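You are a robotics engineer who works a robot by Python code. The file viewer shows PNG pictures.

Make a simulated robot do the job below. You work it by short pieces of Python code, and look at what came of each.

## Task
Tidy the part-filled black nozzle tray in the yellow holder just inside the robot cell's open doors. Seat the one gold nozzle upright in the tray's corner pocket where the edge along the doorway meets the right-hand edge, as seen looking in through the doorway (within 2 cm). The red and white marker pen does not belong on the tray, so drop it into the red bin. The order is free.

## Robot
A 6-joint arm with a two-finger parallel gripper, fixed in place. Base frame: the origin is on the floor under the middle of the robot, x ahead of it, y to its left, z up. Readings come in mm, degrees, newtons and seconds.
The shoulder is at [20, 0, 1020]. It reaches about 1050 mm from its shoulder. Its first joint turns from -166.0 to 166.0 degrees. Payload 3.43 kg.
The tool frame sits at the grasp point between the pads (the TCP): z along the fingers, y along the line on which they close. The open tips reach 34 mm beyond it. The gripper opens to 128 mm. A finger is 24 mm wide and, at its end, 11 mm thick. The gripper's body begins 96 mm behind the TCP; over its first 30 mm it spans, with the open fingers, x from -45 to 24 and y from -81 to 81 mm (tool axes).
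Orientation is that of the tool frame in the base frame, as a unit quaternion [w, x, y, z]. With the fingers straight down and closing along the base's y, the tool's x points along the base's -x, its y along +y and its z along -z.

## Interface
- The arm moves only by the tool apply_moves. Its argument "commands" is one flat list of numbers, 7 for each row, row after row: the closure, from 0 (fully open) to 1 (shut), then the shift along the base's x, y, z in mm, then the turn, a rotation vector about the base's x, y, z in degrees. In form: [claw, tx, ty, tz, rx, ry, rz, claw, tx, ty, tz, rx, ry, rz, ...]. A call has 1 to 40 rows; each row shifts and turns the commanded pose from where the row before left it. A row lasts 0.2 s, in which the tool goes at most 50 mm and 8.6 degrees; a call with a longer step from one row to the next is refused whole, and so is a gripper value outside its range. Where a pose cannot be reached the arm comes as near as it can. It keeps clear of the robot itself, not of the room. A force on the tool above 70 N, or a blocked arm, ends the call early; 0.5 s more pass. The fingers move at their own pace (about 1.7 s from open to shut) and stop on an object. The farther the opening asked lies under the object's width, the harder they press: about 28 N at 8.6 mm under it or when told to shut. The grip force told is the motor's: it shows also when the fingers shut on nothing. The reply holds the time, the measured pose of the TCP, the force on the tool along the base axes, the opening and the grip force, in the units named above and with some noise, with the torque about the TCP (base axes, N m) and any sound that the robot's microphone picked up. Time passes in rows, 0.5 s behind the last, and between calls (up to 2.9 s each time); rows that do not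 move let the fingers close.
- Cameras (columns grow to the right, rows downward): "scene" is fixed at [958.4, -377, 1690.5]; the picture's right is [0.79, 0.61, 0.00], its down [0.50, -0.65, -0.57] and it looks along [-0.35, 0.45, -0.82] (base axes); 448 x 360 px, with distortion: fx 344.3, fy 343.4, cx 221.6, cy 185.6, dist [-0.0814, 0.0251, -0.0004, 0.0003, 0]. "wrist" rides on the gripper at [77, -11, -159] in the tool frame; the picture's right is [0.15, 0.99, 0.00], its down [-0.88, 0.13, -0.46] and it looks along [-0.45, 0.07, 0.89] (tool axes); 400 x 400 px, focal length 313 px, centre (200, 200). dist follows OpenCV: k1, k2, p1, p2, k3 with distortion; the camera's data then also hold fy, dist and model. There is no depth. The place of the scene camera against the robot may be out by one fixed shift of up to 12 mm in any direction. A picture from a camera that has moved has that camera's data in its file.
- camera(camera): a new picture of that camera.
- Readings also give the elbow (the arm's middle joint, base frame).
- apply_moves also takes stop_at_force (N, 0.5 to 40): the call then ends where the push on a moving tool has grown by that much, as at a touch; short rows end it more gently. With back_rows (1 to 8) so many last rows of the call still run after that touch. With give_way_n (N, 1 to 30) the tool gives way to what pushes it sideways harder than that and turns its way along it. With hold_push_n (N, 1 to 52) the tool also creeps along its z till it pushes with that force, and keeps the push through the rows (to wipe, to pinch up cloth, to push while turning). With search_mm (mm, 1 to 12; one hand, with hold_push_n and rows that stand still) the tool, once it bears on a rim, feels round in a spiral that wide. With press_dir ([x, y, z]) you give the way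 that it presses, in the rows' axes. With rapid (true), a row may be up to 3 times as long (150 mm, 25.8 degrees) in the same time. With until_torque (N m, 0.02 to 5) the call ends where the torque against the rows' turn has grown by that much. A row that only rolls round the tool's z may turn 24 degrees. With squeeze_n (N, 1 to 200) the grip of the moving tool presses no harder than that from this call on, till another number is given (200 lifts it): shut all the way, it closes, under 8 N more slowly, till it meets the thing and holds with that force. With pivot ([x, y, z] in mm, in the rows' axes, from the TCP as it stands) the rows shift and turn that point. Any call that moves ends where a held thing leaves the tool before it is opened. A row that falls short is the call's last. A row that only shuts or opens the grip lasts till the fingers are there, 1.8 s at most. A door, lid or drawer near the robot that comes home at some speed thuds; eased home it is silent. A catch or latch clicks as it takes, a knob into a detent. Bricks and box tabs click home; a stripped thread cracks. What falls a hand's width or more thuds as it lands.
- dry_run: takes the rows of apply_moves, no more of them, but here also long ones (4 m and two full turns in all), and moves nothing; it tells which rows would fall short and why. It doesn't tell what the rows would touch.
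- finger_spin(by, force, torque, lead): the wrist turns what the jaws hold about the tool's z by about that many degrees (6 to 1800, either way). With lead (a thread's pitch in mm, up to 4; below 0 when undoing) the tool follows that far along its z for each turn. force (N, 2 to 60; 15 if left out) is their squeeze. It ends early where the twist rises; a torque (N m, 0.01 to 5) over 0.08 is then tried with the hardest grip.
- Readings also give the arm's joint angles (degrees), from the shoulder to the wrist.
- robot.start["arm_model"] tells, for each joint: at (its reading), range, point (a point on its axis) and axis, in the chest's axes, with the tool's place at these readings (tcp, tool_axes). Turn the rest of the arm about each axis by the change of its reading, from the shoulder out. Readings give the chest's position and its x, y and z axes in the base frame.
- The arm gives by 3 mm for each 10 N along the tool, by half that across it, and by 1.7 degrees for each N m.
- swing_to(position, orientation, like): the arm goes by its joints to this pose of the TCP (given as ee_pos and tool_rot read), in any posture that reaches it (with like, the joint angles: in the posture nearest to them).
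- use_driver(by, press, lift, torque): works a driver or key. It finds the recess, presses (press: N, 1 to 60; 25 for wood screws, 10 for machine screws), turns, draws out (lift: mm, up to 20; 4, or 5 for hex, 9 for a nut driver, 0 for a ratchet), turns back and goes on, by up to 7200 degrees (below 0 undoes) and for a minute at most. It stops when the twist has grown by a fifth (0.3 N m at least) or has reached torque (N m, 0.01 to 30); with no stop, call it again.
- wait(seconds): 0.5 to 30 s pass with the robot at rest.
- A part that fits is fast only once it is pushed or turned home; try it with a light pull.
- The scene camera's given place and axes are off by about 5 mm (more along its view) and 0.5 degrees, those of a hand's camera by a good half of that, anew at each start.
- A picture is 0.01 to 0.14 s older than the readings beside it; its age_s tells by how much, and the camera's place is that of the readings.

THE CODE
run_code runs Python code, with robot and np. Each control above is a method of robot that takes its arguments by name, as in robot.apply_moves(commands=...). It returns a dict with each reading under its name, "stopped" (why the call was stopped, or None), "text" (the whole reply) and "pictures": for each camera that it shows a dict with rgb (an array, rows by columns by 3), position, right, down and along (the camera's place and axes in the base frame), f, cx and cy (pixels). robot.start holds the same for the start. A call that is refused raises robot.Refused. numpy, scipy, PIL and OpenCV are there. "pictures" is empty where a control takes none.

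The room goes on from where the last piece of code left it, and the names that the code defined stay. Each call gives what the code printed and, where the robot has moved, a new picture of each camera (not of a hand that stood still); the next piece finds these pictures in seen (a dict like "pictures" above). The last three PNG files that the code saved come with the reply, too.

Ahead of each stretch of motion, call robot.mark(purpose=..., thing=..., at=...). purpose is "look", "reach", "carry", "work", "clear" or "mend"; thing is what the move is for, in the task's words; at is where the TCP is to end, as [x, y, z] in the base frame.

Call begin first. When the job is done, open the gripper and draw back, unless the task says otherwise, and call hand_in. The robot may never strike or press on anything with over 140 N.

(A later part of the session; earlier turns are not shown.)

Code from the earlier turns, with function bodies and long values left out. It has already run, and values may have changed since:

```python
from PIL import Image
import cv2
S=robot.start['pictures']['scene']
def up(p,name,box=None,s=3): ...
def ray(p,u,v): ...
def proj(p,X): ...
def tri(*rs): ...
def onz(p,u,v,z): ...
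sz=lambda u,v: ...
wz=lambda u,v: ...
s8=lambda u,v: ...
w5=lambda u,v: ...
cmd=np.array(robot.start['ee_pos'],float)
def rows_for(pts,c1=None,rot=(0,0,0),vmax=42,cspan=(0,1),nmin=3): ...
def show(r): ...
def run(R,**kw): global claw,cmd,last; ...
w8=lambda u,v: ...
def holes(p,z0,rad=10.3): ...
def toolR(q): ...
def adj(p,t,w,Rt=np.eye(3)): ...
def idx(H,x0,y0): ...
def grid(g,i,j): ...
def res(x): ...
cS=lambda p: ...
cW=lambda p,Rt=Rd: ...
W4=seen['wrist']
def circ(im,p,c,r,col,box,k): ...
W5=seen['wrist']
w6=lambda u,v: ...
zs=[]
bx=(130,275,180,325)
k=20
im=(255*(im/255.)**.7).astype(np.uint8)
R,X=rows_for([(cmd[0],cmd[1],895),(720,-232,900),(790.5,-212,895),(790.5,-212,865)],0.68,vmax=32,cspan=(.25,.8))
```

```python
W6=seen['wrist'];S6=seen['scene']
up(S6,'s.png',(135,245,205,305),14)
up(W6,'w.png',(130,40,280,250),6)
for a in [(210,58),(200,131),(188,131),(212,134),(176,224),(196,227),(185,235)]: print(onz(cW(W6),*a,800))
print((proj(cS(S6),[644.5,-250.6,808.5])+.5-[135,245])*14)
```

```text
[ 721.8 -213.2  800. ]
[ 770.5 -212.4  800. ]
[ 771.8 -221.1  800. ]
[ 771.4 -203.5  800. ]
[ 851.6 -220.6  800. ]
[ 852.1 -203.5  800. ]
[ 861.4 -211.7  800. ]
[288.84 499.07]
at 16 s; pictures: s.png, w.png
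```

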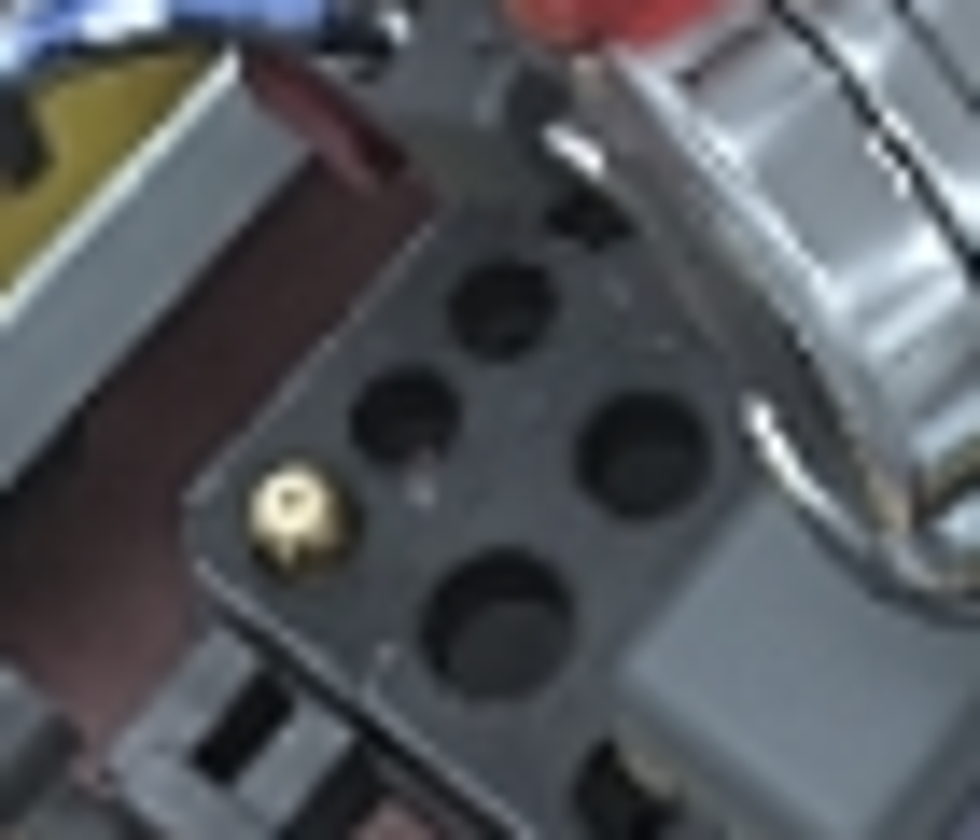

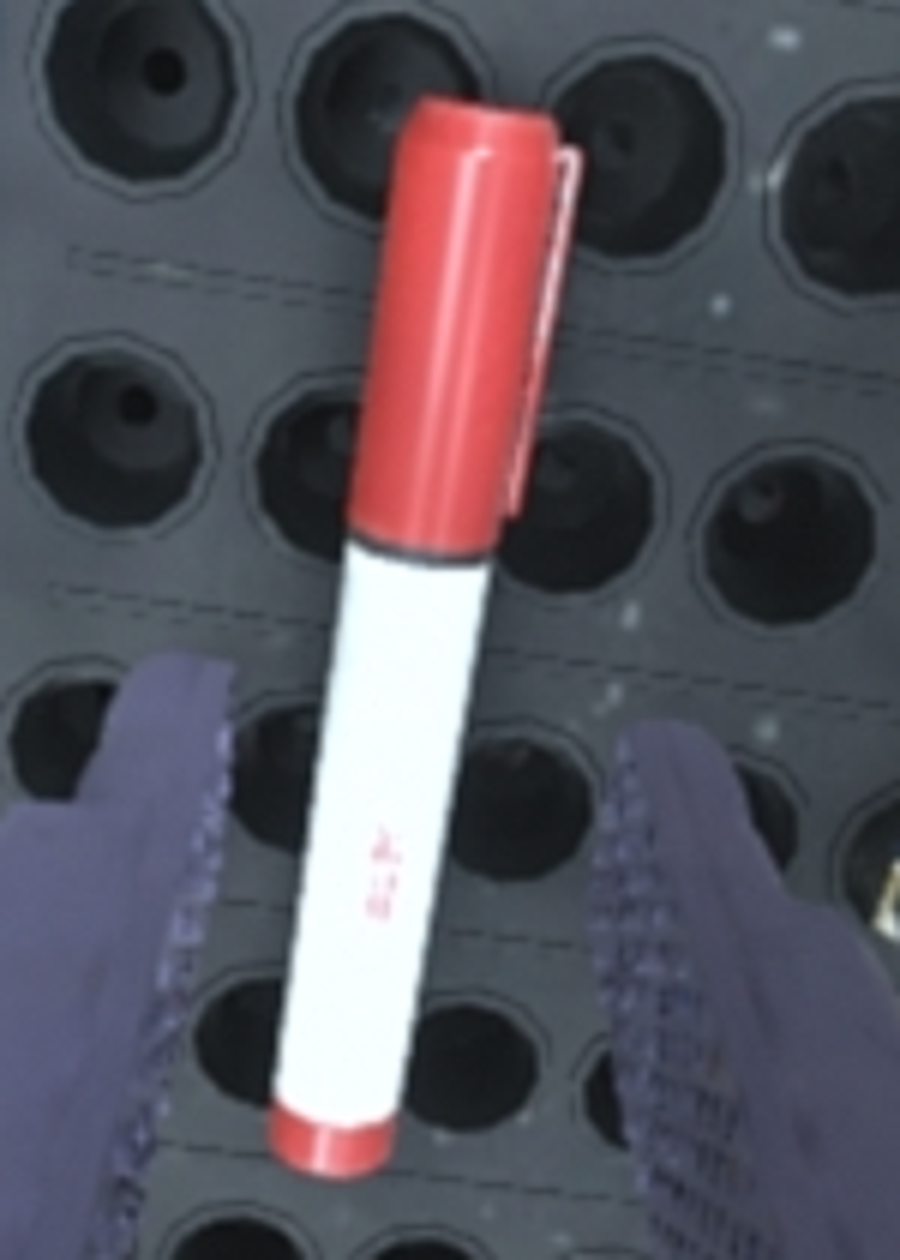

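```python
robot.mark(purpose='reach',thing='red and white marker pen',at=[791,-212,828])
R,X=rows_for([(790.3,-213.2,828)],0.72,vmax=14)
r=run(R)
if abs(r['ee_pos'][1]+212.3)<3 and abs(r['force'][2])<5 and r['ee_pos'][2]<830.5:
    r=run([[1,0,0,0,0,0,0]])
```

```text
{'stopped': None, 'time_s': 17.7, 'ee_pos': [790.4, -213.8, 830.4], 'tool_rot': [0.002, -0.001, 1.0, 0.002], 'force': [0.7, -0.2, -0.4], 'torque': [0.02, 0.01, 0.01], 'grip_width': 34.7, 'grip_force': 0.0}
{'stopped': None, 'time_s': 18.5, 'ee_pos': [790.5, -213.5, 829.0], 'tool_rot': [0.001, -0.001, 1.0, 0.002], 'force': [-0.4, 0.5, -0.1], 'torque': [-0.04, -0.03, 0.0], 'grip_width': 15.5, 'grip_force': 28.1}
at 19 s; pictures: scene, wrist
```

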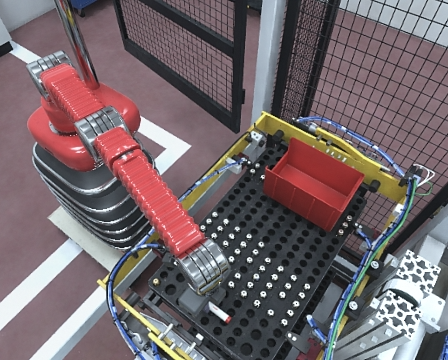

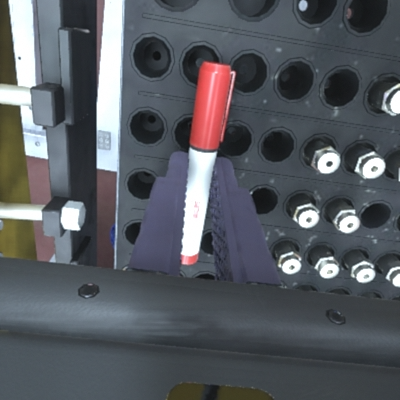

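```python
R,X=rows_for([(790.3,-213.2,960),(810,0,1040),(828,222,1050),(828,222,975),(828,222,868)],1,vmax=44)
print(X)
d=robot.dry_run(commands=[float(v) for v in R.ravel()]);print(d['text'])
```

```text
[[ 790.3  -213.2   828.  ]
 [ 790.3  -213.2   838.25]
 [ 790.3  -213.2   863.13]
 [ 790.51 -210.96  902.54]
 [ 791.94 -195.48  943.14]
 [ 794.93 -163.1   972.28]
 [ 798.49 -124.52  992.81]
 [ 802.26  -83.59 1008.22]
 [ 806.03  -41.75 1020.99]
 [ 809.76    0.78 1031.18]
 [ 813.45   43.87 1038.72]
 [ 817.07   87.36 1043.55]
 [ 820.63  131.06 1045.61]
 [ 824.17  174.74 1043.39]
 [ 827.45  215.17 1028.49]
 [ 828.    222.    986.55]
 [ 828.    222.    942.64]
 [ 828.    222.    903.13]
 [ 828.    222.    878.25]
 [ 828.    222.    868.  ]]
would fall short: row 3, 4, 6, 10, 11, 12, 13 (row 3: the arm is stretched; short by 10.0 mm and 0.0 degrees; no clear posture reaches the last pose from here; it does with the tool turned by [21.0, -21.0, 0.0] degrees about the base axes)
at 19 s; pictures: scene, wrist
```

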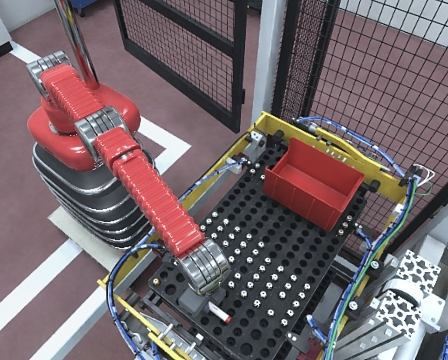

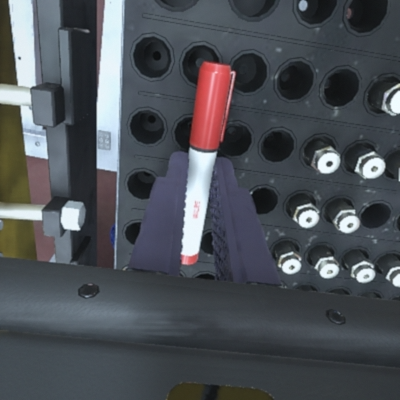

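```python
R,X=rows_for([(782,-209,950),(780,0,1045),(802,218,1055),(806,220,975),(806,220,882)],1,rot=(0,-18,0),vmax=44)
ang=np.radians(np.r_[0,np.cumsum(-R[:,5])])
Wc=X+251*np.c_[-np.sin(ang),0*ang,np.cos(ang)]
print(np.c_[X,np.degrees(ang),np.linalg.norm(Wc-[20,0,1020],axis=1)])
d=robot.dry_run(commands=[float(v) for v in R.ravel()]);print(d['text'])
```

```text
[[ 790.3  -213.2   828.      0.    801.43]
 [ 789.62 -212.86  837.95    0.26  800.41]
 [ 787.98 -212.03  862.12    0.88  798.45]
 [ 785.44 -208.06  900.29    1.87  796.21]
 [ 783.18 -190.34  938.72    2.96  792.29]
 [ 781.9  -158.72  967.27    4.06  786.12]
 [ 781.2  -122.    989.13    5.16  780.04]
 [ 780.91  -83.06 1006.8     6.26  775.15]
 [ 781.44  -42.96 1021.67    7.35  772.36]
 [ 782.86   -1.93 1033.62    8.45  771.77]
 [ 785.2    39.85 1042.48    9.55  773.32]
 [ 788.46   82.12 1048.11   10.65  776.96]
 [ 792.59  124.62 1050.5    11.74  782.56]
 [ 797.05  167.08 1048.67   12.84  789.23]
 [ 801.79  207.23 1036.05   13.94  794.15]
 [ 804.77  219.38  997.48   15.04  783.82]
 [ 805.81  219.91  954.72   16.13  769.43]
 [ 805.99  220.    916.22   17.12  757.63]
 [ 806.    220.    891.98   17.74  751.08]
 [ 806.    220.    882.     18.    748.62]]
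every row is in reach
at 19 s; pictures: scene, wrist
```

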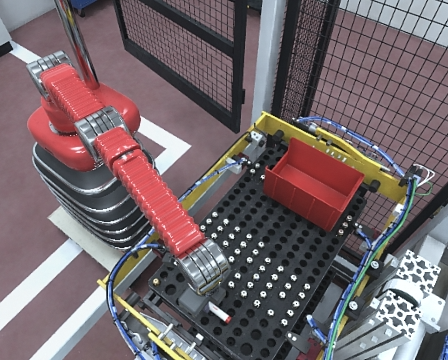

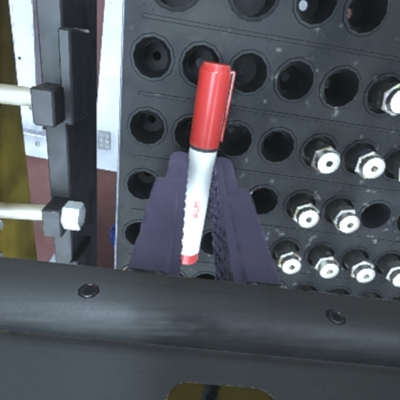

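```python
w=np.r_[.3,.7,np.ones(11),.8,.5,.2,0,0,0];R[:,5]=-18*w/w.sum()
d=robot.dry_run(commands=[float(v) for v in R.ravel()]);print(d['text'])
if 'every row is in reach' in d['text']:
    robot.mark(purpose='carry',thing='red and white marker pen',at=[806,220,882])
    r=run(R)
```

```text
every row is in reach
{'stopped': None, 'time_s': 22.7, 'ee_pos': [805.1, 220.2, 883.5], 'tool_rot': [0.154, 0.001, 0.988, 0.002], 'force': [-0.1, 0.3, -0.3], 'torque': [0.02, -0.02, 0.0], 'grip_width': 15.5, 'grip_force': 28.2}
at 23 s; pictures: scene, wrist
```

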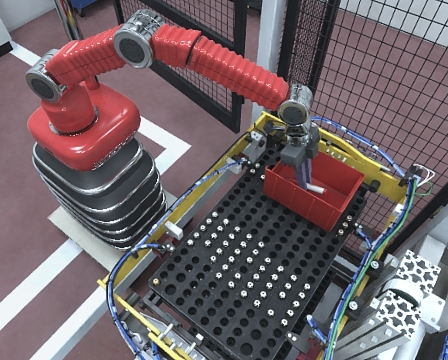

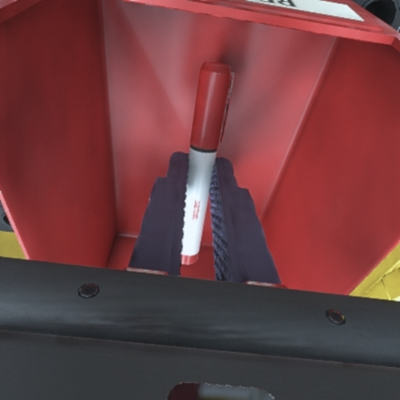

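```python
robot.mark(purpose='clear',thing='red and white marker pen',at=[720,205,1070])
r=run([[0.66,0,0,0,0,0,0]]);print(r['text'])
R,X=rows_for([(775,220,1010),(720,205,1070)],0.0,vmax=36,cspan=(.6,1))
print(np.c_[X[1:],R[:,0]])
r=run(R);print(r['text'])
```

```text
{'stopped': None, 'time_s': 23.6, 'ee_pos': [805.4, 220.4, 883.0], 'tool_rot': [0.156, 0.0, 0.988, -0.002], 'force': [-0.1, 0.2, -0.6], 'torque': [0.0, -0.05, 0.02], 'grip_width': 43.4, 'grip_force': 0.1}
time_s: 23.6
ee_pos: [805.4, 220.4, 883.0]
tool_rot: [0.156, 0.0, 0.988, -0.002]
force: [-0.1, 0.2, -0.6]
mean force: [0.13, 0.0, -0.5]
torque: [0.0, -0.05, 0.02]
grip_width: 43.4
grip_force: 0.1
joint angles: [-17.3, 54.9, 0.0, 54.1, -6.8, 54.0, 20.6]
elbow: [353.2, 103.7, 1213.3]
joints allow a turn about the tool's z of: [150.0, -190.0]
chest position: [1.0, 0.7, 1018.3]
chest axes: [[1.0, 0.0, -0.0005], [0.0, 1.0, 0.0], [0.0005, 0.0, 1.0]]
[[ 804.18  220.    889.51    0.66]
 [ 799.76  220.    907.75    0.66]
 [ 792.65  219.96  936.68    0.66]
 [ 783.98  219.62  968.64    0.66]
 [ 772.8   218.26  999.75    0.66]
 [ 756.38  214.73 1028.21    0.55]
 [ 737.6   209.8  1050.79    0.37]
 [ 725.13  206.4  1064.4     0.18]
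 [ 720.    205.   1070.      0.  ]]
{'stopped': None, 'time_s': 25.9, 'ee_pos': [718.5, 206.2, 1070.4], 'tool_rot': [0.158, 0.001, 0.987, 0.001], 'force': [0.5, 0.1, 0.2], 'torque': [0.0, -0.03, -0.03], 'grip_width': 121.2, 'grip_force': 0.0}
time_s: 25.9
ee_pos: [718.5, 206.2, 1070.4]
tool_rot: [0.158, 0.001, 0.987, 0.001]
force: [0.5, 0.1, 0.2]
torque: [0.0, -0.03, -0.03]
grip_width: 121.2
grip_force: 0.0
joint angles: [-18.4, 32.8, 0.0, 65.9, -6.2, 64.0, 20.4]
elbow: [256.3, 78.1, 1333.1]
joints allow a turn about the tool's z of: [150.0, -190.0]
chest position: [0.9, 0.7, 1018.3]
chest axes: [[1.0, 0.0, -0.0004], [0.0, 1.0, 0.0], [0.0004, 0.0, 1.0]]
at 26 s; pictures: scene, wrist
```

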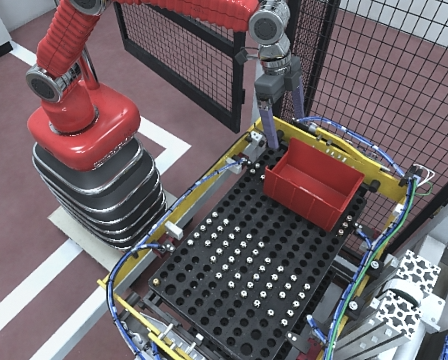

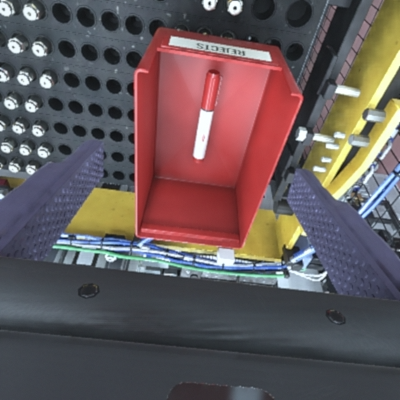

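```python
SF=seen['scene']
up(SF,'s.png',(100,100,448,360),4)
d=np.abs(cv2.GaussianBlur(SF['rgb'].astype(np.float32),(0,0),.8)-cv2.GaussianBlur(S['rgb'].astype(np.float32),(0,0),.8)).max(2)
Image.fromarray(np.clip(d*3,0,255).astype(np.uint8)).crop((100,100,448,360)).resize((1044,780)).save('d.png')
up(SF,'s2.png',(135,245,205,305),14)
```

```text
at 26 s; pictures: s.png, d.png, s2.png
```

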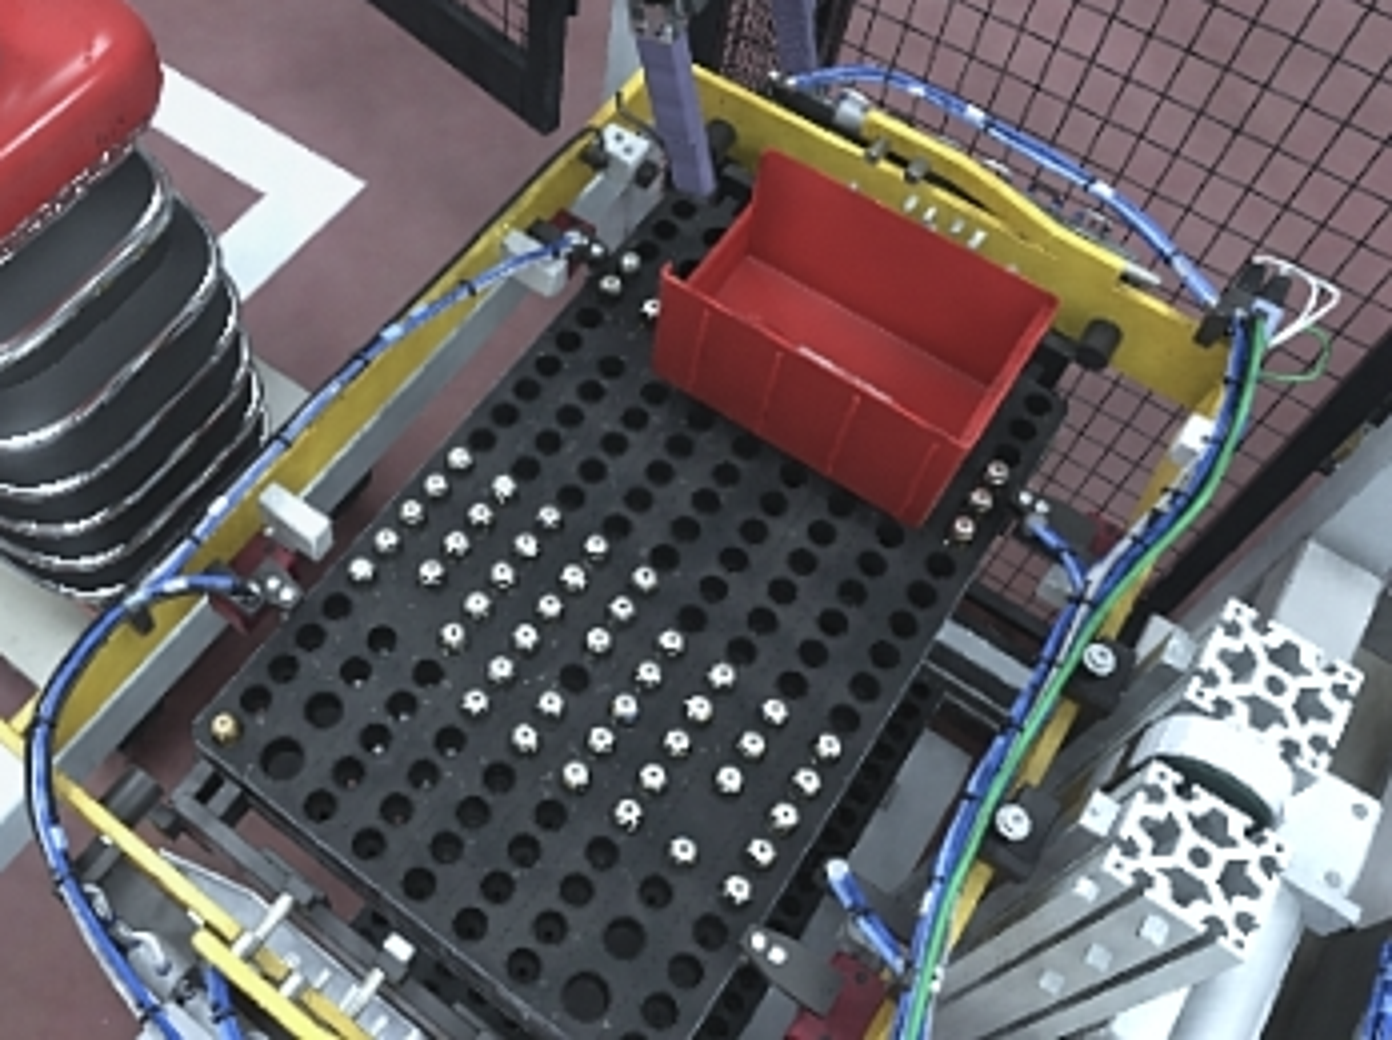

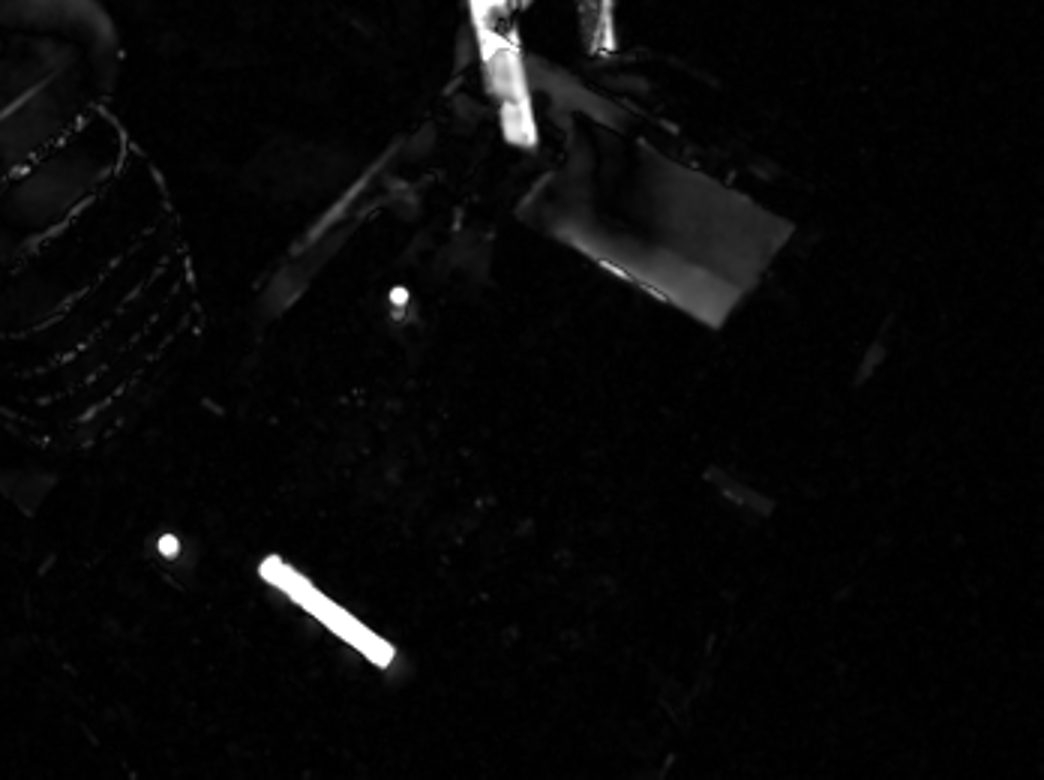

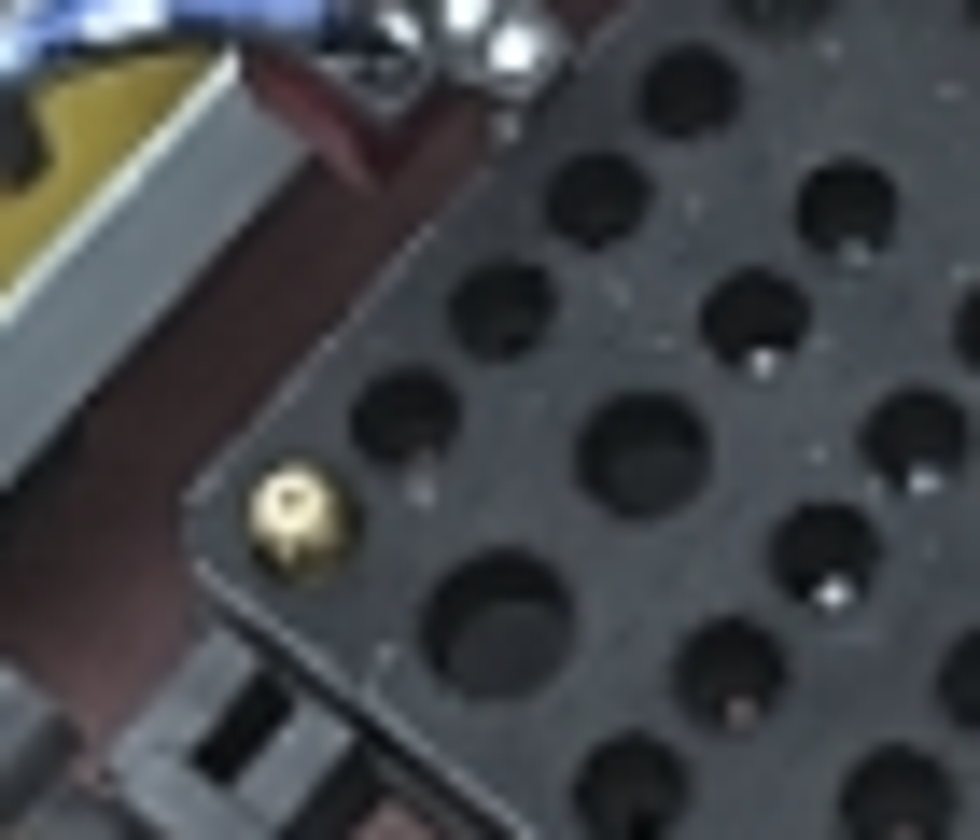

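Request:
hand_in()

```text
Handed in.
```

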